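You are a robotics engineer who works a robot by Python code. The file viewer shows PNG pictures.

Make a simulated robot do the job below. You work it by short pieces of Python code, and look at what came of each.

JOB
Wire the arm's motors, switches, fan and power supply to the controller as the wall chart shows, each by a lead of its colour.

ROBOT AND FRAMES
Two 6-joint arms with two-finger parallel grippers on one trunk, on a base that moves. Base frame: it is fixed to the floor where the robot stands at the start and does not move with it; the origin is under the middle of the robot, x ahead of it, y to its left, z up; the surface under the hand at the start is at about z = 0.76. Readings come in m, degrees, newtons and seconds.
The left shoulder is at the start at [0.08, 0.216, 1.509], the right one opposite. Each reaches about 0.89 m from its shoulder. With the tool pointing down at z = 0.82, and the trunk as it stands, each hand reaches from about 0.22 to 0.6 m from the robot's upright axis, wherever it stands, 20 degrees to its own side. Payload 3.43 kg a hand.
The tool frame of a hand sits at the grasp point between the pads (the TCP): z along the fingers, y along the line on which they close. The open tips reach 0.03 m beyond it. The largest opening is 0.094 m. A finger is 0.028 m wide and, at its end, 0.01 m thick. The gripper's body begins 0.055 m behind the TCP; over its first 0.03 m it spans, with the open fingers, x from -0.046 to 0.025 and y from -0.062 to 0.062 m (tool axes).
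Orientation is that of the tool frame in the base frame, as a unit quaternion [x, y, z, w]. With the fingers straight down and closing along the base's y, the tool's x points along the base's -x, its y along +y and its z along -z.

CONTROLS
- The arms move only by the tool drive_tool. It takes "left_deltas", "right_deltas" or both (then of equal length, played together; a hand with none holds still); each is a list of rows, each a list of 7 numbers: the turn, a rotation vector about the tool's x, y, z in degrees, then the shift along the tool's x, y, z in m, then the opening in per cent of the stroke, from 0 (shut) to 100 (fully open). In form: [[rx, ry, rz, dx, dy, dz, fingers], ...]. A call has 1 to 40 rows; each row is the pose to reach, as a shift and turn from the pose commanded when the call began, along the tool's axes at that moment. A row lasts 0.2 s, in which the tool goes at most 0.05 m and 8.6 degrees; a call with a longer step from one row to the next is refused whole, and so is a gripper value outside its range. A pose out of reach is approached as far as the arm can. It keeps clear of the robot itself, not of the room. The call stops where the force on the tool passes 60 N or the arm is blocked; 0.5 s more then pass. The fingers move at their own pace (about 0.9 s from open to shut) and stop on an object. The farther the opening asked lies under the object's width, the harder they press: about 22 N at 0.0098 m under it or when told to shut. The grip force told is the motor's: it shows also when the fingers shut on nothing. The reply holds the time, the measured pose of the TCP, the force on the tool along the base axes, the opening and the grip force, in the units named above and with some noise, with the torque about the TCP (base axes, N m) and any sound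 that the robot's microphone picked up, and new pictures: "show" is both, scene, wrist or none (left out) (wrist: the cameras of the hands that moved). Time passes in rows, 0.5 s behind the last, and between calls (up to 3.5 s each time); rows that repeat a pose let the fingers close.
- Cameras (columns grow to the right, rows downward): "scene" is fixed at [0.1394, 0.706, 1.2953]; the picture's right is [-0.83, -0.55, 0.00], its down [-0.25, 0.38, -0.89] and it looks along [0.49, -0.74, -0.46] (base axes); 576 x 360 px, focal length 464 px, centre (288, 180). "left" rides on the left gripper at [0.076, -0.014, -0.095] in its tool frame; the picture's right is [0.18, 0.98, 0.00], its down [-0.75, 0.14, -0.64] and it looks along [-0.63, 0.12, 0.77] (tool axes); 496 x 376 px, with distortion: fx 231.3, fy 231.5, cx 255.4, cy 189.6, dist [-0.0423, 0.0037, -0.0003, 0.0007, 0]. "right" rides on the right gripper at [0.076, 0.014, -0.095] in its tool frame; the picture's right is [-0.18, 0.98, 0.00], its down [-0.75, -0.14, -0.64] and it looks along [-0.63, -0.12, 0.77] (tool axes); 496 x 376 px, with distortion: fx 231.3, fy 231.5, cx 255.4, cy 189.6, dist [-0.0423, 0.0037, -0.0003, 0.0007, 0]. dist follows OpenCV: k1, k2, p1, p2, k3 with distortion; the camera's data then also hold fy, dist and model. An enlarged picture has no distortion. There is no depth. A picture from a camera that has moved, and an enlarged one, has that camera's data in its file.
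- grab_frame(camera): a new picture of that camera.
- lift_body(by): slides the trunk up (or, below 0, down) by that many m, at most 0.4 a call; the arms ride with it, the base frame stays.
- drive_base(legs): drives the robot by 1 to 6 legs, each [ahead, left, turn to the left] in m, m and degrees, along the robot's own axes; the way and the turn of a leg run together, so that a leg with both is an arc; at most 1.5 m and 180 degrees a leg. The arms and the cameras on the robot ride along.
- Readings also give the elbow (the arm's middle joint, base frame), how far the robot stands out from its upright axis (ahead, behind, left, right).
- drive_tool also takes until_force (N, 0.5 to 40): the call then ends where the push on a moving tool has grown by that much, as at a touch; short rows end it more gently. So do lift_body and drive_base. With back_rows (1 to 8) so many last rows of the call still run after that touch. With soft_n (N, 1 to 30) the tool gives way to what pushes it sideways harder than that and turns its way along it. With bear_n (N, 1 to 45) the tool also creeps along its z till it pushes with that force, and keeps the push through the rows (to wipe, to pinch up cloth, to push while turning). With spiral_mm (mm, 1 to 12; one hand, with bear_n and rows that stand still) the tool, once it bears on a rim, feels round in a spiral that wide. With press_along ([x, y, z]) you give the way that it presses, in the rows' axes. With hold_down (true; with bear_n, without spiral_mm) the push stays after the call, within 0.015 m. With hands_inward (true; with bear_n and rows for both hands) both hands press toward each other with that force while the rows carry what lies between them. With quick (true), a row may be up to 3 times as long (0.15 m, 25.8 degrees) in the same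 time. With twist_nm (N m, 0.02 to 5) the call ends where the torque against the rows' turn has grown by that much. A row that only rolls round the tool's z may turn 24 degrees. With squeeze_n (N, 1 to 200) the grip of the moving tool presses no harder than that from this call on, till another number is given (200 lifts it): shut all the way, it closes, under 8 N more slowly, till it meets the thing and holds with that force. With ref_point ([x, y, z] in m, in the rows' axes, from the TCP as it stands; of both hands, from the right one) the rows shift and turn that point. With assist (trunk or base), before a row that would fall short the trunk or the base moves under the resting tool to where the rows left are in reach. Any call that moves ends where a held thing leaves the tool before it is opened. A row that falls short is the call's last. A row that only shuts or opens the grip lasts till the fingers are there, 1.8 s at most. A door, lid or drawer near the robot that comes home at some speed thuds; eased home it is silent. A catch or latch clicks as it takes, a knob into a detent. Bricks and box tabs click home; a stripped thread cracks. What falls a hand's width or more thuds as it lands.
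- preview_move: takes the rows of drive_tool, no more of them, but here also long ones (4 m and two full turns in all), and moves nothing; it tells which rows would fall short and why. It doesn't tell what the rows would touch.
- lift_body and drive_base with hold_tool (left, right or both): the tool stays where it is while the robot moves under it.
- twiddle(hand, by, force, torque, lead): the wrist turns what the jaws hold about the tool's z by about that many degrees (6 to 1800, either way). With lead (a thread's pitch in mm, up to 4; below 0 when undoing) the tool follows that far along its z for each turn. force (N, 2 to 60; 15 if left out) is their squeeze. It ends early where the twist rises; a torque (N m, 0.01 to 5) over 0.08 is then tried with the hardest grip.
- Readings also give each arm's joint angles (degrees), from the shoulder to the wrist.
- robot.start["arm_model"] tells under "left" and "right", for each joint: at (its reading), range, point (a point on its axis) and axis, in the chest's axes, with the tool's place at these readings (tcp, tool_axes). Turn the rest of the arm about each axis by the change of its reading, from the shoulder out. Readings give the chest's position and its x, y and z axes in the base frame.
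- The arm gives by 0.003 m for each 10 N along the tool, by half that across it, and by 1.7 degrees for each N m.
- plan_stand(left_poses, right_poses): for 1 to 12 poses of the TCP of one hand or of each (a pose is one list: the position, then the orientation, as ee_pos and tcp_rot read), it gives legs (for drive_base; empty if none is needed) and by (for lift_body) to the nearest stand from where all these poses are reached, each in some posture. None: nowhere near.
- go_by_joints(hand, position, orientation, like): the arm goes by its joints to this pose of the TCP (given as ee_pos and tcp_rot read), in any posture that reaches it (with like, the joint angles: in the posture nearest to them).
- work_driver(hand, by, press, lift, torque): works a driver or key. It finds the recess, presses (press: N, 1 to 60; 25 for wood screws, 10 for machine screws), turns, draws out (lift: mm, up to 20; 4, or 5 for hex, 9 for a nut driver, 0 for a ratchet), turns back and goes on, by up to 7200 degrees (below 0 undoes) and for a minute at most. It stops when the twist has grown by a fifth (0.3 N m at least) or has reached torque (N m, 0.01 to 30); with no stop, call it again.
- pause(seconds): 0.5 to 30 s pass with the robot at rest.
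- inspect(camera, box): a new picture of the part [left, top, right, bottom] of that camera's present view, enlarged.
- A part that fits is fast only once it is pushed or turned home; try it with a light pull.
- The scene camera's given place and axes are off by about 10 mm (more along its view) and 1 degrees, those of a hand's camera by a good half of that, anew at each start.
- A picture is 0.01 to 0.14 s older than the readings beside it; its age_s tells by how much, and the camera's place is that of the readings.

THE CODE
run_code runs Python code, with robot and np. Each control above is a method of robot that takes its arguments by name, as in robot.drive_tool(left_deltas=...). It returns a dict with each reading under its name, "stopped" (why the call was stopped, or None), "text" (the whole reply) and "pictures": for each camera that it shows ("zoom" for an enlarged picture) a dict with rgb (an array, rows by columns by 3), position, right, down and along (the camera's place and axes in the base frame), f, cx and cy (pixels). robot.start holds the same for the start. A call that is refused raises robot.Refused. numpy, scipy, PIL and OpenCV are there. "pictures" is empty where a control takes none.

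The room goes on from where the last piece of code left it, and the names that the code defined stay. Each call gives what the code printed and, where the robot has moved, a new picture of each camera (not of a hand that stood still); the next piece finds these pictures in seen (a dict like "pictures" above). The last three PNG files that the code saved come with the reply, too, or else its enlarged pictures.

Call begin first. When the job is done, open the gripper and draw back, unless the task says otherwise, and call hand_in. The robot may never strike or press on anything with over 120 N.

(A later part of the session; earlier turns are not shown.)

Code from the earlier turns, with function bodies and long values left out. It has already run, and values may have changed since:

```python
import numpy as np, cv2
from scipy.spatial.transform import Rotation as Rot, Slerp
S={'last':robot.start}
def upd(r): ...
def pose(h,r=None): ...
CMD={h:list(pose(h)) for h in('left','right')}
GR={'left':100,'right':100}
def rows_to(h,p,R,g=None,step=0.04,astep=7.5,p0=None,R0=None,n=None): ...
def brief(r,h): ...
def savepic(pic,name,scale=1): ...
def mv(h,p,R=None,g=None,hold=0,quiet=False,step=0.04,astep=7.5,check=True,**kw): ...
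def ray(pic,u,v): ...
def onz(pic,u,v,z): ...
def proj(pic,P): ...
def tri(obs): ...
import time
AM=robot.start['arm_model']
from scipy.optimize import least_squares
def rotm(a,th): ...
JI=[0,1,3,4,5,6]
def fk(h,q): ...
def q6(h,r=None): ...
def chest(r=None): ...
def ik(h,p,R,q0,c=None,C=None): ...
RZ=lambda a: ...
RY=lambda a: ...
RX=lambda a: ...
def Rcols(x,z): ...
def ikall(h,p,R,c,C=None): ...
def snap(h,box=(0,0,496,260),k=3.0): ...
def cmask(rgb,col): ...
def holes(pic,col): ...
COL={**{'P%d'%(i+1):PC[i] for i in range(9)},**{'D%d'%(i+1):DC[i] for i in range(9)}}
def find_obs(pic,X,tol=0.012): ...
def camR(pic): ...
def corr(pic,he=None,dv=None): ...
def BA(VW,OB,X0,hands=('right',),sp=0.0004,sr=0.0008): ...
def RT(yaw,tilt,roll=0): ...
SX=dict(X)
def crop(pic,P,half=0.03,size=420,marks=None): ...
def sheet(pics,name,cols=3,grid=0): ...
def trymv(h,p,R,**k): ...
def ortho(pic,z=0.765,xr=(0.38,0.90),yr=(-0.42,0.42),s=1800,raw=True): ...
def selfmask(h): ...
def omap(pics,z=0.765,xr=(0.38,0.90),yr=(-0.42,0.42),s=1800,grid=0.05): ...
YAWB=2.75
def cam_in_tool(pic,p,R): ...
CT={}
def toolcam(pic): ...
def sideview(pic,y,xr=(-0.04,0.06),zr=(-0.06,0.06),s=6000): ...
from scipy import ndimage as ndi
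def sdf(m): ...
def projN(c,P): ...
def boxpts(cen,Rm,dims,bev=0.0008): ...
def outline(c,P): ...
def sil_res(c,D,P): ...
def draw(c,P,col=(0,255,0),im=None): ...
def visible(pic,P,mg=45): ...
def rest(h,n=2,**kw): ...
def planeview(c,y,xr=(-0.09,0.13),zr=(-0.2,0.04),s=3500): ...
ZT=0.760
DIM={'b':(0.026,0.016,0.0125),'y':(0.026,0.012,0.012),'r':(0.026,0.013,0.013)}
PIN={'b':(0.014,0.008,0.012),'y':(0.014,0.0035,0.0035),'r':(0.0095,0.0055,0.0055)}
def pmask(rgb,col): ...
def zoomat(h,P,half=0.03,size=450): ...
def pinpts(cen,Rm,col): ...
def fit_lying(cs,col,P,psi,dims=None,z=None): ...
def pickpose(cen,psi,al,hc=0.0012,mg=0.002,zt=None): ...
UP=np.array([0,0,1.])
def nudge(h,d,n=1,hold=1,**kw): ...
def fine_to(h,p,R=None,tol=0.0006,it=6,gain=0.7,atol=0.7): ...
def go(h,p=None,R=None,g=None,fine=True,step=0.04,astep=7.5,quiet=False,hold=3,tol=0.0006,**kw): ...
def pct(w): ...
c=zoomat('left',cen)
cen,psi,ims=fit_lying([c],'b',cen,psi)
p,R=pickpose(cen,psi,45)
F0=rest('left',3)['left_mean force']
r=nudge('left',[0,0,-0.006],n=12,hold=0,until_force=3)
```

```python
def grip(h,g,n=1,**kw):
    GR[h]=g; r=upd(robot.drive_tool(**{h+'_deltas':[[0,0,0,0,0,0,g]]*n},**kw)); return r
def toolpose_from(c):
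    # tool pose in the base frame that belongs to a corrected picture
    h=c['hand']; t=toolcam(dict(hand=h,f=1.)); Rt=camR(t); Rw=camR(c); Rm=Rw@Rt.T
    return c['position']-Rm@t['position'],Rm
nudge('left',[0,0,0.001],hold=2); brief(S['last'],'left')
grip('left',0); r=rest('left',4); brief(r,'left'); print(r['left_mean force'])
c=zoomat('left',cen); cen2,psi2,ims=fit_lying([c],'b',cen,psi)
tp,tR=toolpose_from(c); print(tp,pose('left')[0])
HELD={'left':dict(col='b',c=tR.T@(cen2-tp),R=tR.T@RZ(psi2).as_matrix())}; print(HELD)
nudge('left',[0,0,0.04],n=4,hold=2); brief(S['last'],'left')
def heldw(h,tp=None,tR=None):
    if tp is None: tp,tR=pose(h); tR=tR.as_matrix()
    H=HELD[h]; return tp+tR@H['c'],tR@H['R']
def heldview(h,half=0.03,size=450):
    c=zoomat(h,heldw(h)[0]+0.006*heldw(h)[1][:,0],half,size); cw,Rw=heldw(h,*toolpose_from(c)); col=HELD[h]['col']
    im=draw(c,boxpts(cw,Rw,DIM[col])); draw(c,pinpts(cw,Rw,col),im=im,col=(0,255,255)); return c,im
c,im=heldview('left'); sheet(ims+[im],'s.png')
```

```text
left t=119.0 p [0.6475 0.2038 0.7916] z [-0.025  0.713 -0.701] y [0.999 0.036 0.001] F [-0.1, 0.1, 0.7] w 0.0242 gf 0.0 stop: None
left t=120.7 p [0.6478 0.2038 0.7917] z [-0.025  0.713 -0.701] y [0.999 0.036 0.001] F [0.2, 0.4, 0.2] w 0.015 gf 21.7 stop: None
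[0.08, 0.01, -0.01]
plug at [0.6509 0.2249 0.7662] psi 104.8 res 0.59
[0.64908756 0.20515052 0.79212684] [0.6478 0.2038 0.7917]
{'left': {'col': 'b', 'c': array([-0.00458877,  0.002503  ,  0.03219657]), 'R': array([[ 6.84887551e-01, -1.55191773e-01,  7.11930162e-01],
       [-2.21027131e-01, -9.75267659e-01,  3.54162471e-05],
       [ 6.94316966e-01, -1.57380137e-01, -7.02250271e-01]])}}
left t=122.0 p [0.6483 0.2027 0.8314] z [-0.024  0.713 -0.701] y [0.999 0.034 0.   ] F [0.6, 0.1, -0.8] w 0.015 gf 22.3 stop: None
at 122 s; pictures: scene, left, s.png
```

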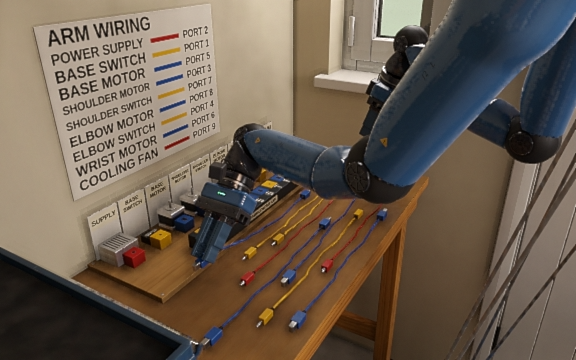

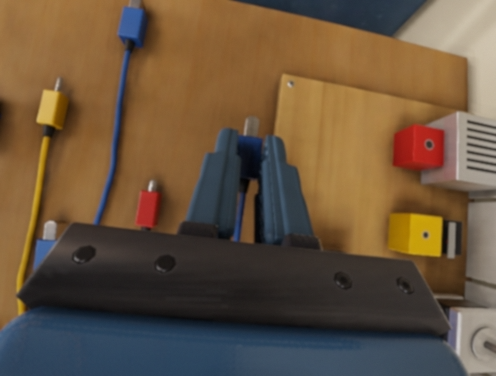

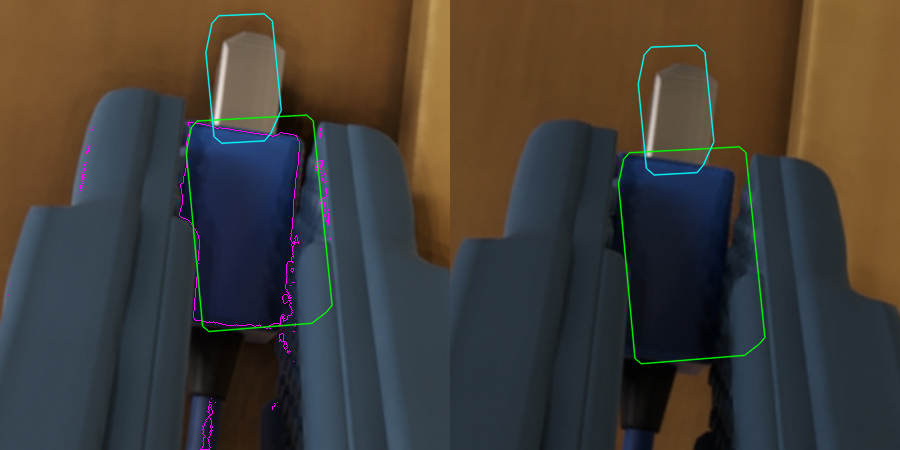

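```python
CT['left'][:3]=[0.076,-0.014,-0.0955]; CT['right'][:3]=[0.076,0.014,-0.0955]
def heldR(al):
    a=np.radians(al); u=np.array([np.sin(a),0,np.cos(a)]); v=np.array([np.cos(a),0,-np.sin(a)]); return np.c_[u,np.cross(v,u),v]
def tcam(c):
    t=toolcam(dict(hand=c['hand'],f=1.)); q=dict(c); q.update({k:t[k] for k in('position','right','down','along')}); return q
def fit_held(h,c=None,update=True):
    H=HELD[h]; col=H['col']; dims=H.get('dims',DIM[col])
    if c is None: cw,Rw=heldw(h); c=zoomat(h,cw+0.008*Rw[:,0],0.027)
    t=tcam(c); D=sdf(pmask(c['rgb'],col)); Rm=H['R']; L,W,T=dims
    loc=[[L/2-.0003,y,T/2-.0003] for y in np.linspace(-W/2+.0015,W/2-.0015,9)]+[[L/2-d,s*(W/2-.0003),T/2-.0004] for d in(.0015,.002,.0025,.003) for s in(-1,1)]
    loc=np.array(loc)
    def f(x):
        P=H['c']+Rm@np.r_[x,0]+loc@Rm.T; o=projN(t,P); return ndi.map_coordinates(D,[o[:,1],o[:,0]],order=1,mode='nearest')*1000*((H['c']-t['position'])@t['along'])/t['f']
    g=[(np.sum(np.log1p((f(np.array([a,b]))/0.35)**2))+(b/0.003)**2+(a/0.004)**2,a,b) for a in np.arange(-.004,.0041,.0001) for b in np.arange(-.002,.0021,.0001)]
    cst,a,b=min(g); cn=H['c']+Rm@np.r_[a,b,0]
    print('held shift u,y mm',round(a*1e3,1),round(b*1e3,1),'cost %.1f'%cst,'u,y,v',np.round(Rm.T@cn*1e3,1))
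    if update: H['c']=cn
    im=c['rgb'].copy(); draw(t,boxpts(cn,Rm,dims),im=im); draw(t,pinpts(cn,Rm,col),im=im,col=(0,255,255))
    return im
Rm=heldR(44.5); HELD['left']=dict(col='b',R=Rm,c=Rm@np.array([0.0197,0,-0.026]))
im=fit_held('left'); sheet([im],'s.png')
```

```text
held shift u,y mm -1.9 -0.5 cost 6.3 u,y,v [ 17.8  -0.5 -26. ]
at 122 s; pictures: s.png
```

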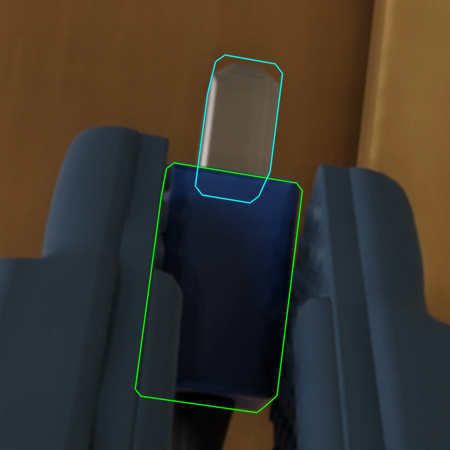

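```python
def inspose(h,name,dz,yaw=None):
    # tool pose with the held plug's front face dz above the socket's face
    H=HELD[h]; yw=YAWB if yaw is None else yaw
    Rp=RZ(yw).as_matrix()@np.array([[0,0,-1],[0,-1,0],[-1,0,0.]])
    Rt=Rp@H['R'].T; cw=SX[name]+UP*(dz+0.013)
    return cw-Rt@H['c'],Rot.from_matrix(Rt)
p,R=inspose('left','D4',0.05); print(p,R.apply([0,0,1]),R.apply([0,1,0]))
go('left',[0.64,0.17,0.89],fine=False)
go('left',[0.66,0.12,0.90],R,fine=False)
r=robot.inspect(camera='scene',box=[140,110,400,330])
```

```text
[0.76996768 0.0508645  0.87706584] [ 0.70010209  0.03362831 -0.71325045] [-4.79781285e-02  9.98848386e-01  6.93889390e-18]
left t=123.1 p [0.6403 0.1719 0.891 ] z [-0.026  0.712 -0.702] y [ 0.999  0.035 -0.   ] F [-0.3, -0.1, -0.6] w 0.015 gf 22.3 stop: None
left t=127.2 p [0.6599 0.12   0.9001] z [ 0.701  0.024 -0.713] y [-0.039  0.999 -0.005] F [-0.2, -0.6, -0.5] w 0.015 gf 21.8 stop: None
at 127 s; pictures: scene, left, 438_zoom.png
```

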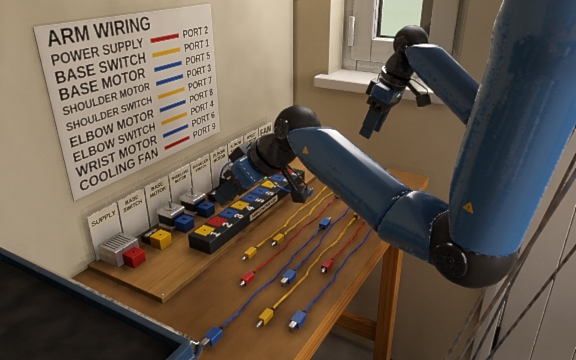

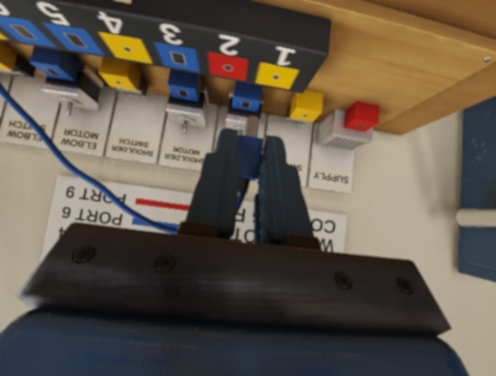

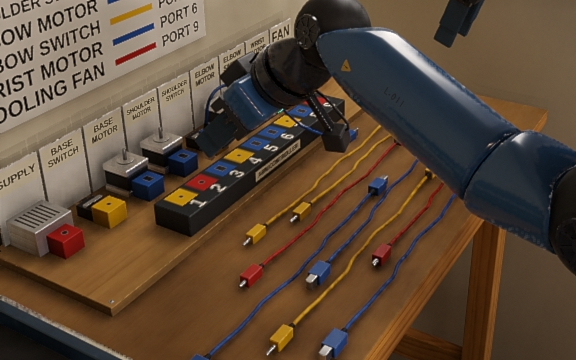

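```python
go('right',[0.66,-0.22,0.95],RT(75,40),g=100,fine=False)
pv=snap('right',box=(130,0,400,250),k=3); savepic(pv,'a.png')
c=corr(pv); cw,Rw=heldw('left'); z=zoomat('right',cw,0.05,600); im=draw(z,boxpts(cw,Rw,DIM['b'])); draw(z,pinpts(cw,Rw,'b'),im=im,col=(0,255,255)); sheet([im],'s.png')
```

```text
right t=130.1 p [ 0.6597 -0.2195  0.9502] z [ 0.171  0.623 -0.764] y [-0.965  0.262 -0.003] F [-0.5, 0.2, -0.7] w 0.0942 gf 0.0 stop: None
at 130 s; pictures: scene, right, a.png, s.png
```

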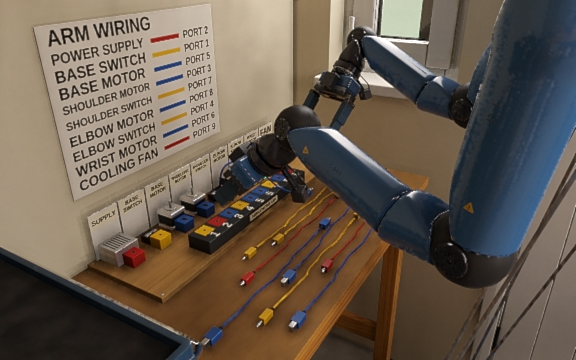

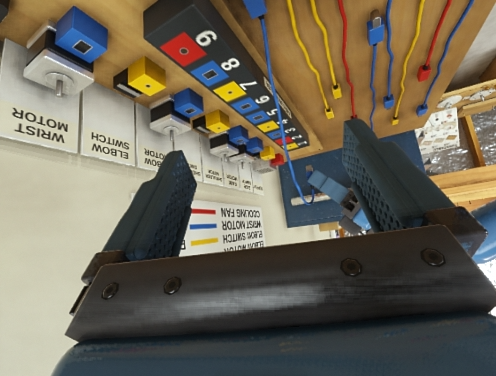

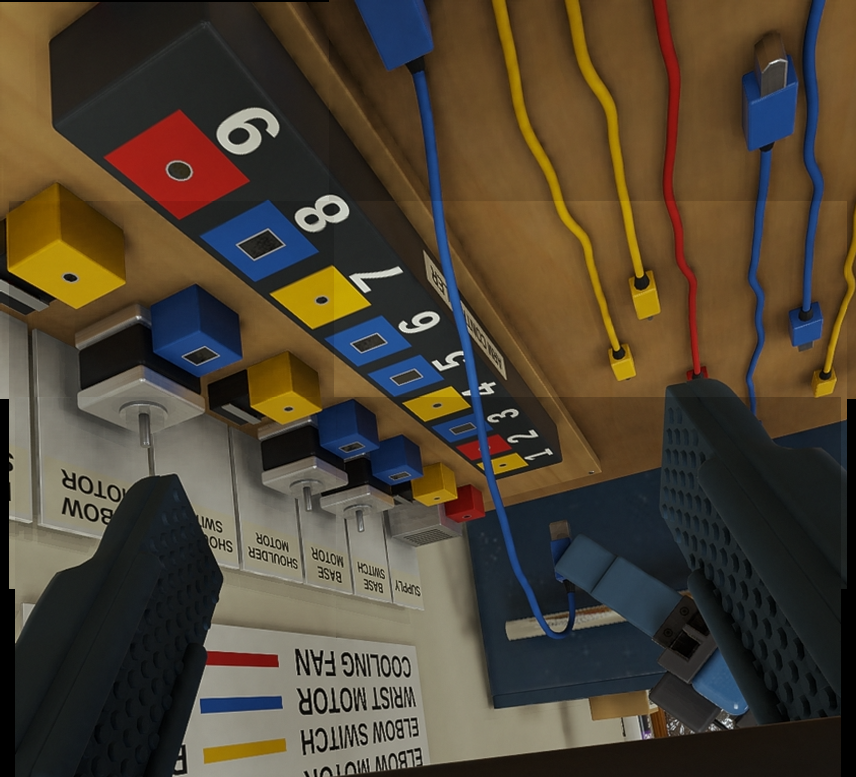

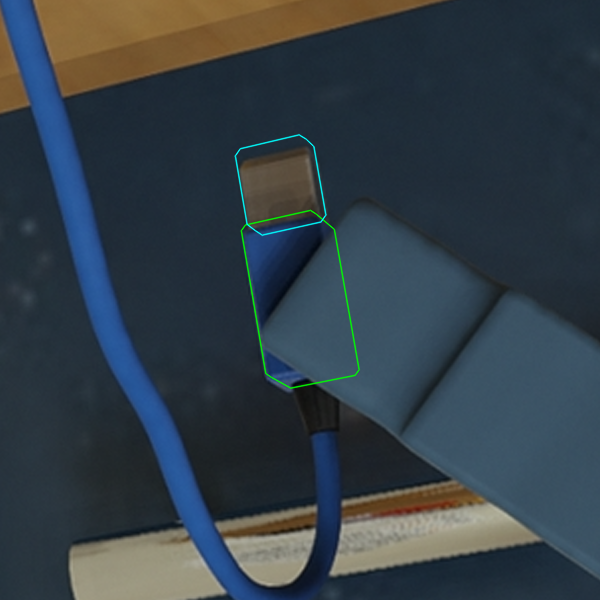

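```python
def hole_fit(c,name):
    # subpixel centre of a socket's hole in a corrected crop
    col=COL[name]; rgb=c['rgb']; f=cv2.GaussianBlur(rgb,(0,0),0.8).astype(np.float32)+1; R_,G_,B_=f[...,0],f[...,1],f[...,2]
    ch={'b':(B_-R_),'r':(R_-G_),'y':(np.minimum(R_,G_*1.3)-B_)}[col]
    Rb=RZ(YAWB).as_matrix(); P=SX[name]; t=np.linspace(0,2*np.pi,48,endpoint=False)
    def ring(e):
        if col=='b':
            a,b=0.0074+e,0.0055+e; k=np.maximum(np.abs(np.cos(t)),np.abs(np.sin(t))); L=np.c_[a*np.cos(t)/k,b*np.sin(t)/k,0*t]
        else: r_={'r':0.0039,'y':0.0030}[col]+e; L=np.c_[r_*np.cos(t),r_*np.sin(t),0*t]
        return projN(c,P+L@Rb.T)
    o,i=ring(0.0007),ring(-0.0007); mm=c['f']/((P-c['position'])@c['along'])/1000
    g=np.arange(-4*mm,4*mm+.01,0.5); du,dv=np.meshgrid(g,g)
    sm=lambda q:ndi.map_coordinates(ch,[q[:,1][None,None]+dv[...,None],q[:,0][None,None]+du[...,None]],order=1,mode='nearest')
    so,si=sm(o),sm(i); sc_=((so-si)/(np.abs(so)+np.abs(si)+20)).mean(-1)
    sc_=ndi.gaussian_filter(sc_,1); m=sc_>sc_.max()-0.03; lab,_=ndi.label(m); m=lab==lab.flat[sc_.argmax()]; w=(sc_-(sc_.max()-0.03))*m
    d=np.array([(du*w).sum(),(dv*w).sum()])/w.sum()
    return projN(c,P)+d,sc_.max(),ring(0)+d
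def inview(c,P):
    if (P-c['position'])@c['along']<0.03: return False
    u,v=proj(c,P); return 30<u<466 and 22<v<215
def locate(h,names,nmax=5,thr=0.3):
    pic=robot.grab_frame(camera=h)['pictures'][h]; pic['hand']=h; c0=corr(pic); obs=[]; ims=[]
    for k in names:
        if len(obs)>=nmax: break
        if not inview(c0,SX[k]): continue
        c=zoomat(h,SX[k],0.02,260); uv,s_,rg=hole_fit(c,k); im=c['rgb'].copy()
        for q in rg[::2]: cv2.circle(im,tuple(np.round(q).astype(int)),1,(0,255,0) if s_>thr else (255,0,0),-1)
        cv2.putText(im,'%s %.2f'%(k,s_),(3,14),0,0.5,(255,255,255),1); ims.append(im)
        if s_>thr: obs.append((k,c,uv))
    tp,tR=toolpose_from(c0); pe=pose(h)[0]; prior=(pe-tp)/2
    def f(x):
        r=[(x[:3]-prior)/0.0008,x[3:]/0.001]
        for k,c,uv in obs:
            q=dict(c); Rm=Rot.from_rotvec(x[3:]).as_matrix()@camR(c); q.update(position=c['position']+x[:3],right=Rm[:,0],down=Rm[:,1],along=Rm[:,2])
            r.append((projN(q,SX[k])-uv)*((SX[k]-c['position'])@c['along'])/c['f']/(0.00012 if k==names[0] else 0.00025))
        return np.concatenate(r)
    s=least_squares(f,np.zeros(6),x_scale=1e-3,loss='soft_l1'); dR=Rot.from_rotvec(s.x[3:]).as_matrix()
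    tv=c0['position']+s.x[:3]+dR@(tp-c0['position'])
    print('locate',[o[0] for o in obs],'vis-pic',np.round((tv-tp)*1e3,1),'vis-ee',np.round((tv-pe)*1e3,1),'maxres %.1f'%np.abs(s.fun).max())
    return tv,dR@tR,ims
def near(name): return sorted(SX,key=lambda k:np.linalg.norm((SX[k]-SX[name])*[0.6,1,1]))
def tiperr(h,name,tv,tR):
    cw,Rw=heldw(h,tv,tR); tip=cw+Rw[:,0]*(0.013+PIN[HELD[h]['col']][0]); e=tip-SX[name]
    print('tip-hole mm',np.round(e*1e3,1),'lean deg',np.round(np.degrees(Rw[:2,0]),1),'yaw err %.1f'%((np.degrees(np.arctan2(-Rw[1,2],-Rw[0,2]))-YAWB)))
    return e
PIN['b']=(0.013,0.008,0.012)
p,R=inspose('left','D4',0.024)
go('left',p+0.04*UP,R,fine=False); go('left',p,R,step=0.01)
im=fit_held('left')
tv,tR,ims=locate('left',near('D4')); e=tiperr('left','D4',tv,tR)
sheet(ims,'h.png',cols=6); sheet([im],'s.png')
```

```text
left t=131.6 p [0.7687 0.0505 0.8912] z [ 0.702  0.038 -0.711] y [-0.051  0.999  0.003] F [-1.0, 0.9, -0.3] w 0.015 gf 21.9 stop: None
left t=137.8 p [0.7702 0.0507 0.8513] z [ 0.696  0.035 -0.717] y [-0.053  0.999 -0.002] F [0.1, 0.1, -0.9] w 0.015 gf 21.7 stop: None
held shift u,y mm -0.0 -0.1 cost 2.9 u,y,v [ 17.8  -0.6 -26. ]
locate ['D4', 'P3', 'P2', 'D3', 'D5'] vis-pic [-1.1  1.   0.7] vis-ee [ 0.1 -0.4 -0.3] maxres 0.7
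tip-hole mm [ 0.1 -0.6 10.8] lean deg [-0.3 -0.2] yaw err 0.1
at 138 s; pictures: scene, left, h.png, s.png
```

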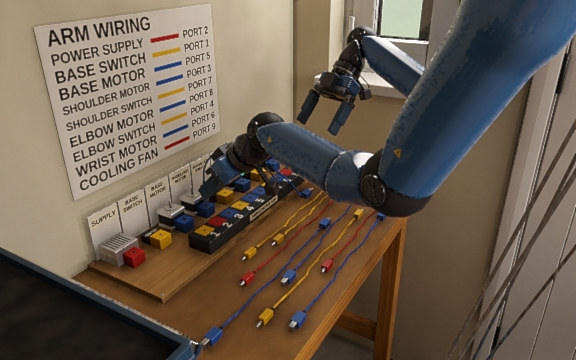

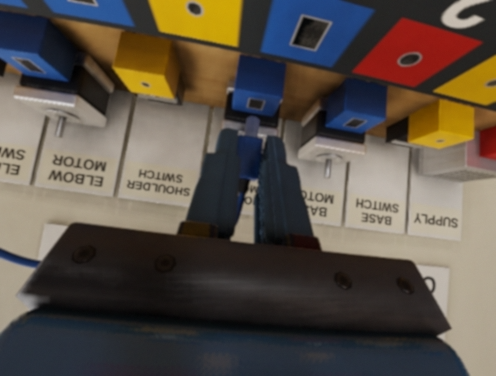

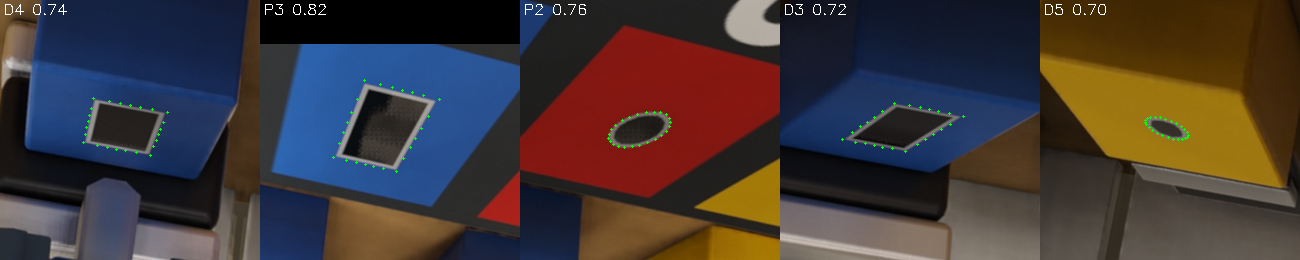

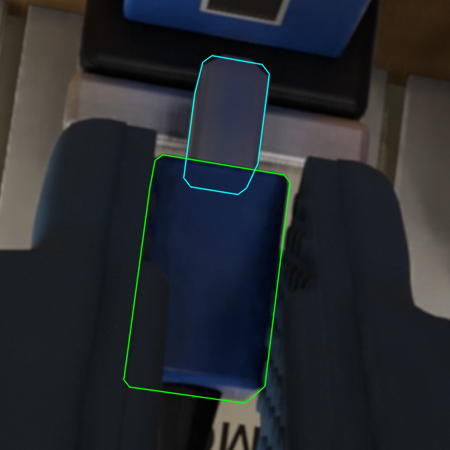

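```python
def align(h,name,gap=0.003,tol=0.0005,it=3):
    for i in range(it):
        tv,tR,ims=locate(h,near(name),nmax=4); e=tiperr(h,name,tv,tR)
        d=np.r_[-e[:2],gap-e[2]]
        if np.linalg.norm(d[:2])<tol and abs(d[2])<0.0012: break
        if i<it-1: fine_to(h,pose(h)[0]+d,tol=0.0004,it=4,gain=0.8)
    return e,ims
def push(h,dz,F,step=0.0006,**kw):
    n=int(min(40,np.ceil(dz/step))); p0=pose(h)[0]
    r=nudge(h,[0,0,-dz],n=n,hold=0,until_force=F,**kw); p1=pose(h)[0]
    print('push moved',np.round((p1-p0)*1e3,1),'F',r[h+'_wrist_force'],'w',r[h+'_gripper_width'],'|',r['stopped'],[l for l in r['text'].split('\n') if any(w in l for w in('sound','click','hear','microphone'))])
    return r
e,ims=align('left','D4')
z0=pose('left')[0][2]-e[2]; print('tcp z at tip on face',z0)
r=push('left',0.019,6); print('depth',z0-pose('left')[0][2])
c,im=heldview('left'); sheet([im],'s.png')
```

```text
locate ['D4', 'P3', 'P2', 'D3'] vis-pic [-1.1  1.   0.6] vis-ee [ 0.1 -0.4 -0.3] maxres 0.6
tip-hole mm [ 0.1 -0.6 10.8] lean deg [-0.3 -0.2] yaw err 0.1
locate ['D4', 'P3', 'P4', 'P2'] vis-pic [-0.8  0.8 -0.7] vis-ee [ 0.2 -1.7 -0.4] maxres 0.7
tip-hole mm [-0.5 -0.6  2.6] lean deg [-0.3 -0.2] yaw err 0.1
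locate ['D4', 'P3', 'P2', 'D3'] vis-pic [-0.6 -0.7 -0.8] vis-ee [1.2 1.2 0.1] maxres 0.5
tip-hole mm [0.1 1.2 3.8] lean deg [-0.3 -0.2] yaw err 0.2
tcp z at tip on face 0.8401033164576331
push moved [  1.2   1.  -10.3] F [-0.4, -0.7, 2.0] w 0.015 | stopped in row 25 (left hand): the force on the tool changed by as much as was asked; the commanded pose now lies on the row's line, as far along as the tool got []
depth 0.006503316457633135
at 151 s; pictures: scene, left, s.png
```

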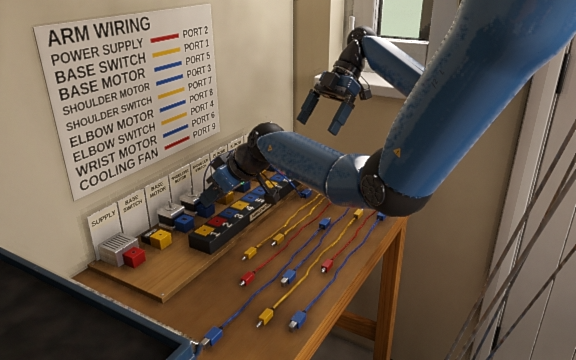

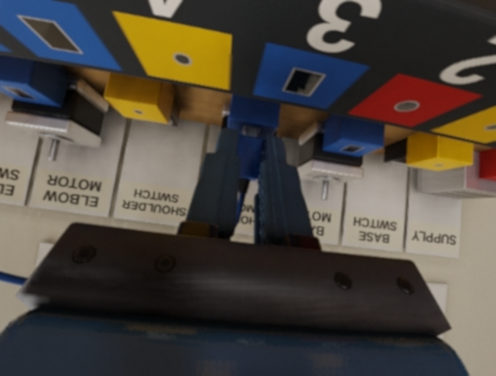

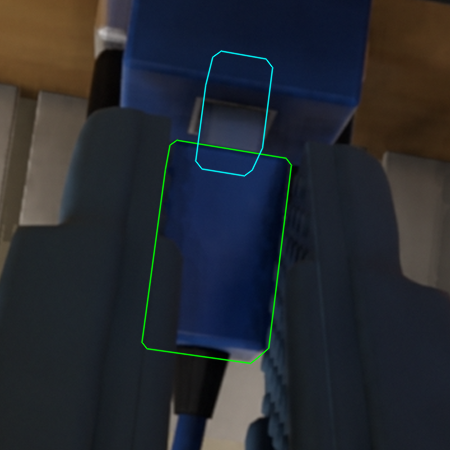

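```python
r=push('left',0.014,16); print(r['text'])
r=rest('left',4); print(r['left_mean force'])
im=fit_held('left')
tv,tR,ims=locate('left',['P3','P4','P2','D3','D5']); e=tiperr('left','D4',tv,tR)
sheet([im],'s.png')
```

```text
push moved [-0.5 -0.7 -7.5] F [-1.2, -0.4, 12.5] w 0.015 | None ['heard: snap']
clock: 155.7
left_ee_pos: [0.7698, 0.0511, 0.8261]
left_tcp_rot: [-0.024, 0.922, 0.009, 0.387]
left_wrist_force: [-1.2, -0.4, 12.5]
left_torque: [0.03, -0.23, -0.05]
left_gripper_width: 0.015
left_gripper_force: 22.0
left_joint angles: [-21.1, 20.5, 0.0, 66.6, -23.2, -46.8, 33.8]
left_elbow: [0.3331, 0.1564, 1.0257]
right_ee_pos: [0.6576, -0.2188, 0.9521]
right_tcp_rot: [-0.571, 0.746, 0.208, 0.274]
right_wrist_force: [0.5, 0.2, -0.1]
right_torque: [0.01, 0.05, -0.04]
right_gripper_width: 0.0942
right_gripper_force: 0.1
right_joint angles: [16.5, 19.5, 0.0, 92.9, 42.7, -107.7, -76.0]
right_elbow: [0.332, -0.2593, 1.02]
left joints allow a turn about the tool's z of: [200.0, -140.0]
trunk travel left (down, up): [-0.68, 0.16]
robot x, y, heading: [0.1003, -0.0023, -0.0]
stands out: [0.701, 0.377, 0.306, 0.405]
chest position: [0.0973, 0.0005, 1.3485]
chest axes: [[1.0, 0.0001, 0.0018], [-0.0001, 1.0, 0.0002], [-0.0018, -0.0002, 1.0]]
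heard: snap
[-1.66, 0.25, 13.37]
held shift u,y mm 0.2 -0.2 cost 33.6 u,y,v [ 18.   -0.8 -26. ]
locate ['P3', 'P4', 'P2', 'D3', 'D5'] vis-pic [-1.   0.7 -0.7] vis-ee [ 0.2 -0.1  0.2] maxres 0.5
tip-hole mm [  0.7   0.4 -13.6] lean deg [ 1.  -0.2] yaw err 0.1
at 157 s; pictures: scene, left, s.png
```

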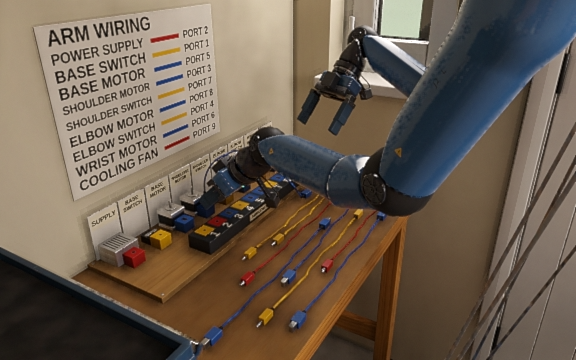

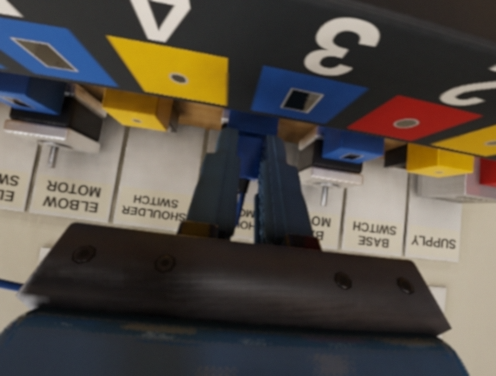

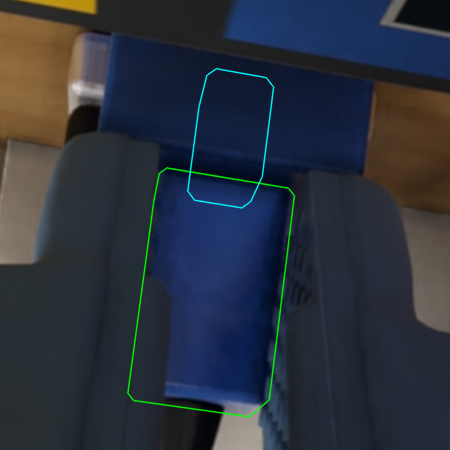

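```python
def meanF(h,n=4): return np.array(rest(h,n)[h+'_mean force'])
def unload(h,target=0.0,it=5):
    for i in range(it):
        F=meanF(h); d=F-np.array([0,0,target])
        print('  F',F,'z',pose(h)[0][2])
        if abs(d[2])<0.8 and np.linalg.norm(d[:2])<2.5: break
        nudge(h,np.clip(d*np.array([0.00025,0.00025,0.0004]),-0.005,0.005),n=2,hold=1)
    return F
unload('left',-2.0); unload('left',0)
grip('left',pct(0.026),n=3)
p,R=pose('left'); go('left',p-0.05*R.apply([0,0,1])+0.01*UP,fine=False,step=0.015)
go('left',[0.68,0.10,0.93],RT(0,25),g=100,fine=False)
pv=snap('left',k=2); savepic(pv,'a.png')
r=robot.inspect(camera='scene',box=[110,110,370,300])
```

```text
F [-1.66  0.49 13.51] z 0.8261
  F [ 0.26 -0.71  5.32] z 0.8263
  F [ 1.45 -1.82  0.78] z 0.8265
  F [ 1.78 -2.45 -0.66] z 0.8271
  F [-2.12 -1.77 -3.33] z 0.8273
  F [-1.46 -0.71 -4.78] z 0.8274
  F [0.51 1.64 0.01] z 0.8272
left t=170.2 p [0.7339 0.0483 0.8722] z [ 0.702  0.036 -0.711] y [-0.05   0.999  0.001] F [0.1, 0.6, -0.6] w 0.0258 gf 0.1 stop: None
left t=171.5 p [0.6813 0.0995 0.929 ] z [ 0.424 -0.003 -0.906] y [ 0.004  1.    -0.001] F [-0.7, -0.8, -0.3] w 0.094 gf 0.0 stop: None
at 172 s; pictures: scene, left, a.png
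```

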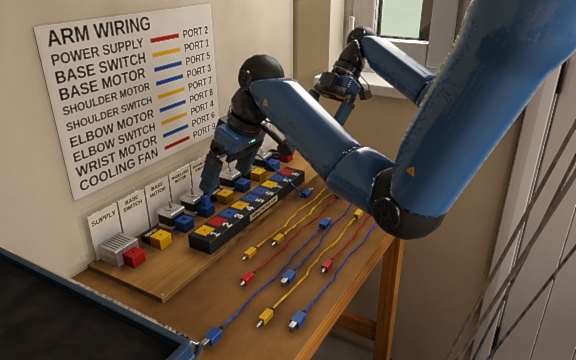

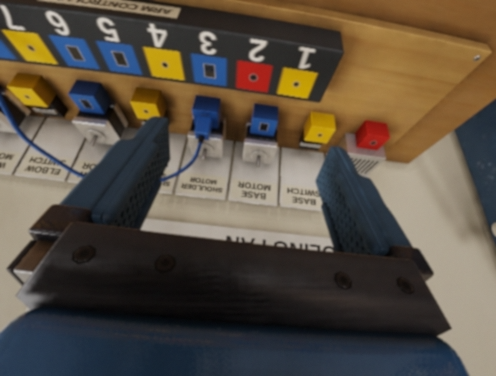

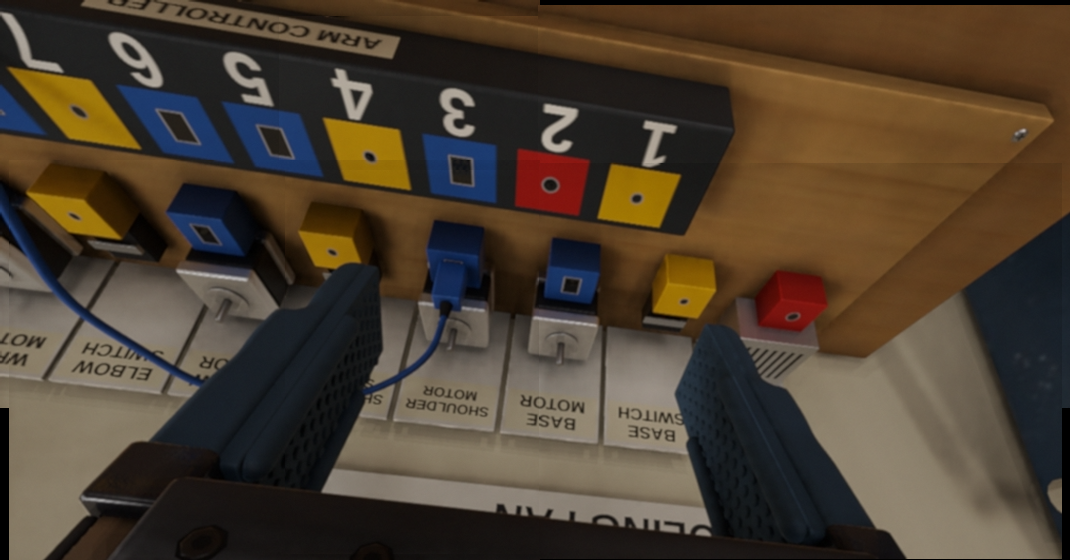

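```python
PARK={'left':([0.58,0.30,0.96],RT(0,30)),'right':([0.58,-0.32,0.96],RT(0,30))}
def park(h): return go(h,*PARK[h],fine=False,hold=1)
park('left')
go('right',[0.66,-0.14,0.92],RT(70,-15),fine=False)
pv=snap('right',k=2); savepic(pv,'a.png')
r=robot.inspect(camera='scene',box=[110,110,370,300])
```

```text
left t=173.4 p [0.5801 0.299  0.9593] z [ 0.493  0.001 -0.87 ] y [-0.002  1.    -0.001] F [-0.6, 0.0, -0.2] w 0.094 gf 0.1 stop: None
Traceback (most recent call last):
  File "code39", line 5, in <module>
    go('right',[0.66,-0.14,0.92],RT(70,-15),fine=False)
    ~~^^^^^^^^^^^^^^^^^^^^^^^^^^^^^^^^^^^^^^^^^^^^^^^^^
  File "code29", line 14, in go
    r=mv(h,p,R,g=g,hold=hold,quiet=True,step=step,astep=astep,**kw)
  File "code4", line 13, in mv
    raise RuntimeError('preview: '+t)
RuntimeError: preview: right hand would fall short: row 7, 8, 9, 10, 11 (row 7: joint 5 at its end (1 is at the shoulder); short by 0.011 m and 7.0 degrees; the last pose is in reach with the trunk moved by 0.05 m; with assist the robot looks for a place from which the rows are in reach)
at 173 s; pictures: scene, left
```

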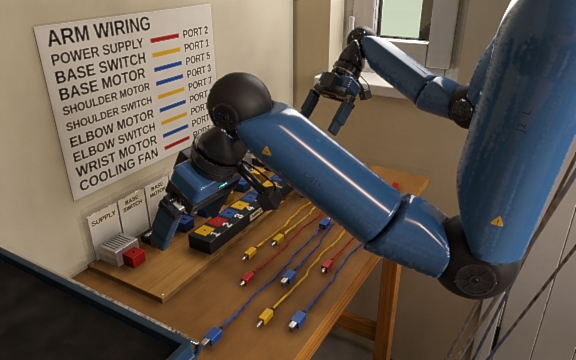

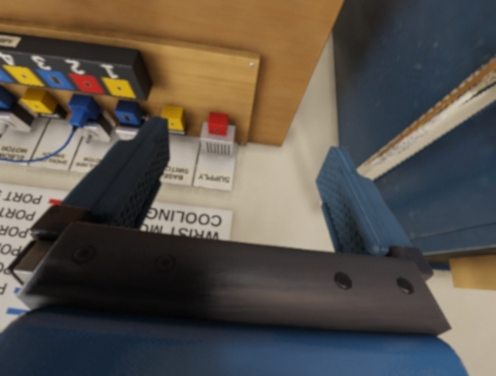

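```python
def margin(h,q):
    rg=np.array(AM[h]['range'])[JI]; m=np.minimum(q-rg[:,0],rg[:,1]-q); m[2]=min(m[2],(q[2]-25)*0.6); return min(m.min(),(abs(q[4])-5)*1.0)
def path_margin(h,poses,c,start=True):
    q=q6(h); P=([pose(h)] if start else [])+list(poses); worst=1e9; pts=[P[0]]
    for (a,Ra),(b,Rb) in zip(P[:-1],P[1:]):
        a=np.array(a);b=np.array(b); n=max(1,int(np.ceil(max(np.linalg.norm(b-a)/0.08,(Ra.inv()*Rb).magnitude()/np.radians(25)))))
        for i in range(1,n+1): pts.append((a+(b-a)*i/n,Ra*Rot.from_rotvec((Ra.inv()*Rb).as_rotvec()*i/n)))
    for p,R in pts:
        q,e=ik(h,p,R,q,c,np.eye(3))
        worst=min(worst,margin(h,q) if e<1 else -e)
        if worst<-30: break
    return worst
def trunk_to(zc,h=None):
    by=float(zc-S['last']['chest position'][2])
    if abs(by)<0.008: return
    r=upd(robot.lift_body(by=by,hold_tool=h) if h else robot.lift_body(by=by)); print('trunk',r['chest position'],r['stopped'])
def plan(h,poses,do=True,good=8,start=True):
    c=chest()[0].copy(); z0=c[2]
    m0=path_margin(h,poses,c,start)
    if m0>=good: return m0
    res=[]
    for z in np.arange(1.30,1.505,0.025):
        c[2]=z; res.append((min(path_margin(h,poses,c,start),good+4)-abs(z-z0)*10,z))
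    m,z=max(res); print('plan: now %.1f best %.1f at %.3f'%(m0,m,z))
    if do and m>max(m0,0): trunk_to(z,h)
    return max(m,m0)
def pgo(h,p,R,**kw):
    plan(h,[(p,R)]); return go(h,p,R,**kw)
def park(h,**kw):
    s=1 if h=='left' else -1; c=chest()[0]
    return go(h,[c[0]+0.46,c[1]+0.29*s,c[2]-0.40],RT(0,30),fine=False,hold=1,**kw)
t=time.time(); pgo('right',[0.66,-0.14,0.92],RT(70,-15),fine=False); print(time.time()-t)
pv=snap('right',k=2); savepic(pv,'a.png')
r=robot.inspect(camera='scene',box=[110,110,370,300])
```

```text
plan: now -9.3 best 11.0 at 1.450
trunk [0.1011, 0.0002, 1.4462] None
right t=177.9 p [ 0.661  -0.1399  0.9218] z [-0.09  -0.247 -0.965] y [-0.94   0.341  0.001] F [-0.3, 0.4, -0.1] w 0.0942 gf 0.1 stop: None
2.8703675270080566
at 178 s; pictures: scene, right, left, a.png
```

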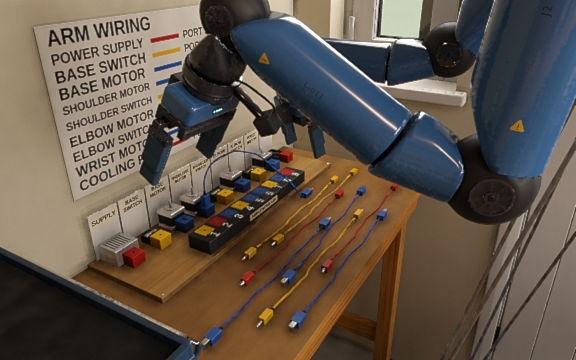

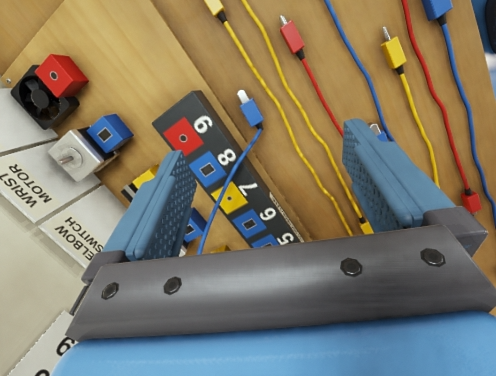

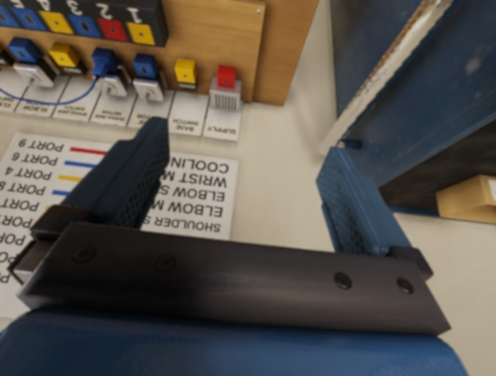

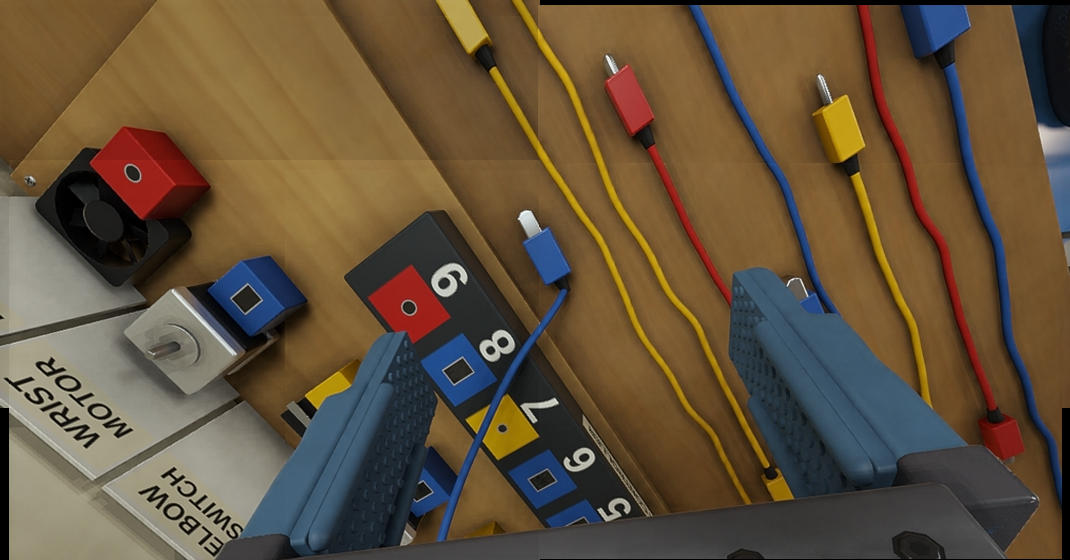

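```python
def rel(h,d,R=None,step=0.01,hold=2,g=None,check=False,**kw):
    CMD[h]=list(pose(h)); return mv(h,CMD[h][0]+np.array(d),R,g=g,hold=hold,quiet=True,step=step,check=check,**kw)
PK={}
def hover(h,col,cen,psi,al=45,up=0.05,dims=None,g=50):
    cen=np.r_[cen[:2],ZT+(dims or DIM[col])[2]/2]; p,R=pickpose(cen,psi,al,mg=0.004)
    plan(h,[(p+up*UP,R),(p,R)]); go(h,p+up*UP,R,g=g,fine=False)
    c=zoomat(h,cen); cen,psi,ims=fit_lying([c],col,cen,psi,dims)
    PK[h]=dict(col=col,cen=cen,psi=psi,al=al,dims=dims or DIM[col],c=c); return ims
def descend(h,extra=0.008,mg=0.004,side=0.0,touch=True,hc=0.0012):
    K=PK[h]; col=K['col']; ims=[]; GR[h]=pct(K['dims'][1]+extra)
    for up in (0.018,0.004):
        p,R=pickpose(K['cen'],K['psi'],K['al'],mg=mg,hc=hc,zt=K.get('zt')); tp,tR=toolpose_from(K['c']); tp[2]=(tp[2]+pose(h)[0][2])/2
        r=rel(h,p+up*UP+side*R.apply([0,1,0])-tp,R,step=0.005,hold=3,until_force=6)
        K['c']=zoomat(h,K['cen']); K['cen'],K['psi'],im=fit_lying([K['c']],col,K['cen'],K['psi'],K['dims'],z=K['cen'][2]); ims+=im
        tp,tR=toolpose_from(K['c']); print('  plug in tool u,y,v',np.round(heldR(K['al']).T@tR.T@(K['cen']-tp)*1e3,1))
        if r['stopped']: return ims
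    if touch:
        r=nudge(h,[0,0,-0.009],n=15,hold=0,until_force=2.5); print('touch',r['stopped'] is not None,pose(h)[0],r[h+'_wrist_force'])
        nudge(h,[0,0,0.001],hold=2)
    return ims
def close(h,lift=0.03,clear=0.0009):
    K=PK[h]; col=K['col']
    c=zoomat(h,K['cen']); cen,psi,ims=fit_lying([c],col,K['cen'],K['psi'],K['dims'],z=K['cen'][2]); tp,tR=toolpose_from(c)
    al=np.degrees(np.arcsin(-tR[2,2])); Rm=heldR(al); uyv=Rm.T@tR.T@(cen-tp); a=np.radians(al)
    vt=-(0.014*np.cos(a)+0.030*np.sin(a)-0.0009+clear)+K['dims'][2]/2
    ve=cen[2]-(pose(h)[0][2]+tp[2])/2
    print('al %.1f'%al,'u,y,v',np.round(uyv*1e3,1),'v by touch %.1f by readings %.1f'%(vt*1e3,ve*1e3))
    grip(h,0); r=rest(h,3); print('width',r[h+'_gripper_width'],r[h+'_gripper_force'],r[h+'_mean force'])
    HELD[h]=dict(col=col,R=Rm,c=Rm@np.array([uyv[0],YC[h],(vt+ve)/2]),dims=K['dims'])
    rel(h,[0,0,lift]); brief(S['last'],h)
    return ims+[fit_held(h)]
YC={'left':-0.0006,'right':0.0}
ims=hover('right','b',[0.6662,-0.161],-87.4); sheet(ims,'s.png')
```

```text
plan: now -32.7 best -8.2 at 1.375
Traceback (most recent call last):
  File "code41", line 34, in <module>
    ims=hover('right','b',[0.6662,-0.161],-87.4); sheet(ims,'s.png')
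  File "code41", line 7, in hover
    plan(h,[(p+up*UP,R),(p,R)]); go(h,p+up*UP,R,g=g,fine=False)
                                 ~~^^^^^^^^^^^^^^^^^^^^^^^^^^^^
  File "code29", line 14, in go
    r=mv(h,p,R,g=g,hold=hold,quiet=True,step=step,astep=astep,**kw)
  File "code4", line 13, in mv
    raise RuntimeError('preview: '+t)
RuntimeError: preview: right hand would fall short: row 5, 6, 7, 8 (row 5: the arm is stretched; short by 0.015 m and 7.0 degrees; the last pose is in reach with the trunk moved by -0.15 m; with assist the robot looks for a place from which the rows are in reach)
at 178 s; pictures: scene
```

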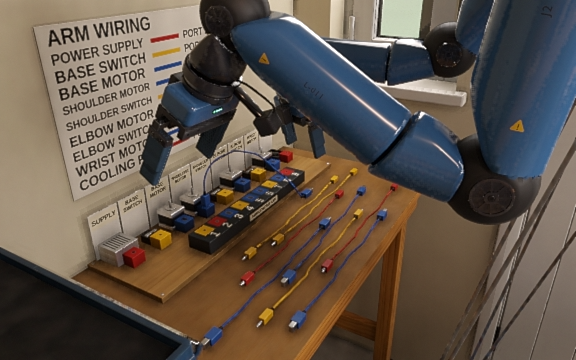

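```python
ZS=np.arange(1.275,1.505,0.025)
def samples(P):
    pts=[P[0]]; idx=[0]
    for (a,Ra),(b,Rb) in zip(P[:-1],P[1:]):
        a=np.array(a);b=np.array(b); n=max(1,int(np.ceil(max(np.linalg.norm(b-a)/0.05,(Ra.inv()*Rb).magnitude()/np.radians(15)))))
        for i in range(1,n+1): pts.append((a+(b-a)*i/n,Ra*Rot.from_rotvec((Ra.inv()*Rb).as_rotvec()*i/n)))
        idx.append(len(pts)-1)
    return pts,idx
def margins(h,pts,c):
    q=q6(h); out=[]
    for p,R in pts:
        q2,e=ik(h,p,R,q,c,np.eye(3)); out.append(margin(h,q2) if e<1 else -e); q=q2
        if q[2]<20: q[2]=20
    return np.array(out)
def pgo(h,p,R,then=(),good=5,endgood=8,**kw):
    # staged move; the last stage's trunk height also suits the poses in `then`
    pts,idx=samples([pose(h),(np.array(p,float),R)]+list(then)); n=idx[1]; c=chest()[0].copy(); z0=c[2]
    m=margins(h,pts,c)
    if m[1:].min()>=good and m[n:].min()>=endgood: return go(h,p,R,**kw)
    zs=np.r_[z0,ZS]; M=np.array([m]+[margins(h,pts,np.r_[c[:2],z]) for z in ZS]); M[0,0]=max(M[0,0],good)
    th=np.minimum(M.max(0)-2,good); th=np.maximum(th,0.5); ok=M>=th
    em=M[:,n:].min(1); endok=em>=max(min(em.max()-2,endgood),0.5)
    if not endok.any() or not ok.any(0).all(): raise RuntimeError('no trunk height: %s'%np.round(M.max(0),0)+' end %s'%np.round(em,0))
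    # dynamic programme over (sample, height)
    cost=np.full((n+1,len(zs)),1e9); back={}; cost[0,0]=0
    for i in range(n+1):
        if i>0:
            for k in range(len(zs)):
                if ok[k,i] and cost[i-1,k]<1e8: cost[i,k]=cost[i-1,k]+0.01*max(0,12-M[k,i]); back[i,k]=(i-1,k)
        c0=cost[i].copy()
        for k in range(len(zs)):
            if not ok[k,i]: continue
            j=np.argmin(c0+abs(zs-zs[k])*3); cc=c0[j]+abs(zs[j]-zs[k])*3+1
            if cc<cost[i,k]: cost[i,k]=cc; back[i,k]=(i,j)
    fin=np.where(endok,cost[n]+0.05*np.maximum(0,14-em),1e9); k=int(fin.argmin())
    if fin[k]>1e8: raise RuntimeError('no staged path: %s'%np.round(M.max(0),0))
    st=(n,k); ch=[]
    while st!=(0,0):
        b=back[st]
        if b[0]==st[0]: ch.append(st)
        st=b
    done=0
    for i,k in ch[::-1]:
        if i>done: go(h,*pts[i],**{**kw,'fine':False,'quiet':True,'hold':0}); done=i
        trunk_to(zs[k],h)
    return go(h,p,R,**kw)
def park(h,**kw):
    s=1 if h=='left' else -1; c=chest()[0]
    return go(h,[c[0]+0.47,c[1]+0.29*s,c[2]-0.36],RT(0,40),fine=False,hold=1,**kw)
def hover(h,col,cen,psi,al=45,up=0.05,dims=None,g=50):
    cen=np.r_[cen[:2],ZT+(dims or DIM[col])[2]/2]; p,R=pickpose(cen,psi,al,mg=0.004)
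    pgo(h,p+up*UP,R,then=[(p,R)],g=g,fine=False)
    c=zoomat(h,cen); cen,psi,ims=fit_lying([c],col,cen,psi,dims)
    PK[h]=dict(col=col,cen=cen,psi=psi,al=al,dims=dims or DIM[col],c=c); return ims
park('left')
t=time.time(); ims=hover('right','b',[0.6662,-0.161],-87.4); sheet(ims,'s.png'); print(time.time()-t,q6('right'))
```

```text
left t=179.5 p [0.5691 0.2903 1.0868] z [ 0.643 -0.001 -0.766] y [0.002 1.    0.001] F [0.4, -0.1, 1.0] w 0.094 gf 0.1 stop: None
trunk [0.0997, -0.0004, 1.3796] None
trunk [0.0996, -0.0005, 1.3264] None
right t=185.9 p [ 0.6643 -0.1404  0.8421] z [ 0.033 -0.703 -0.711] y [-0.999 -0.044 -0.003] F [0.2, 0.1, 0.7] w 0.0476 gf 0.1 stop: None
plug at [ 0.6671 -0.1646  0.7662] psi -91.3 res 0.25
7.379907131195068 [ -24.7   28.9   60.6  -42.6 -104.9  -73.4]
at 186 s; pictures: scene, right, left, s.png
```

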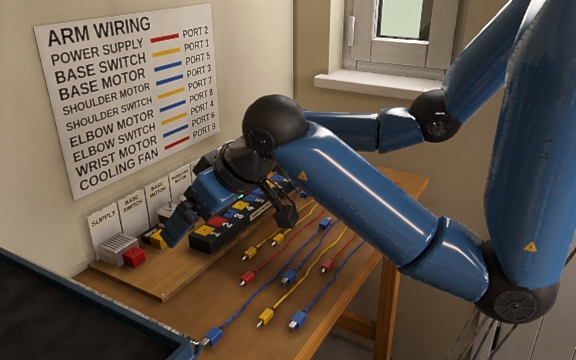

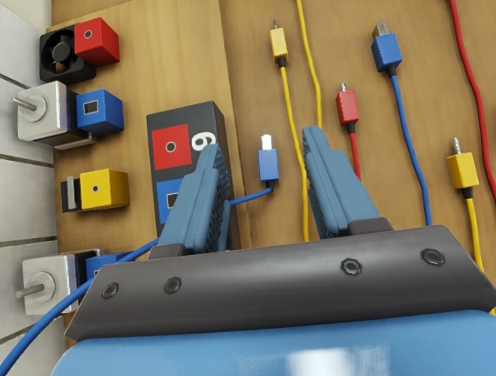

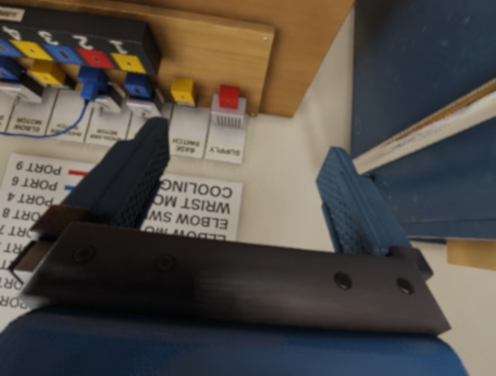

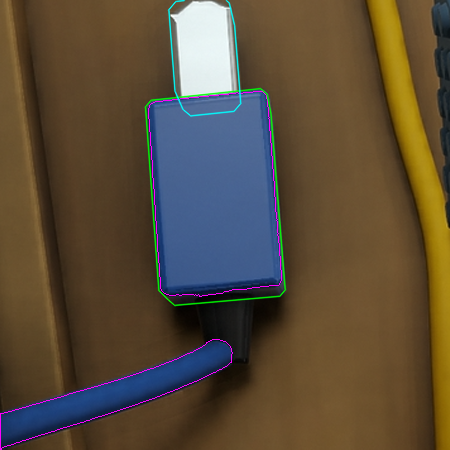

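```python
ims=descend('right'); c=zoomat('right',PK['right']['cen'],0.04); sheet(ims+[c],'s.png')
```

```text
!! stopped in row 8 (right hand): the force on the tool changed by as much as was asked; the commanded pose now lies on the row's line, as far along as the tool got []
plug at [ 0.6642 -0.1671  0.7662] psi -81.3 res 0.19
  plug in tool u,y,v [ 25.1  -1.5 -48.7]
at 188 s; pictures: scene, right, s.png
```

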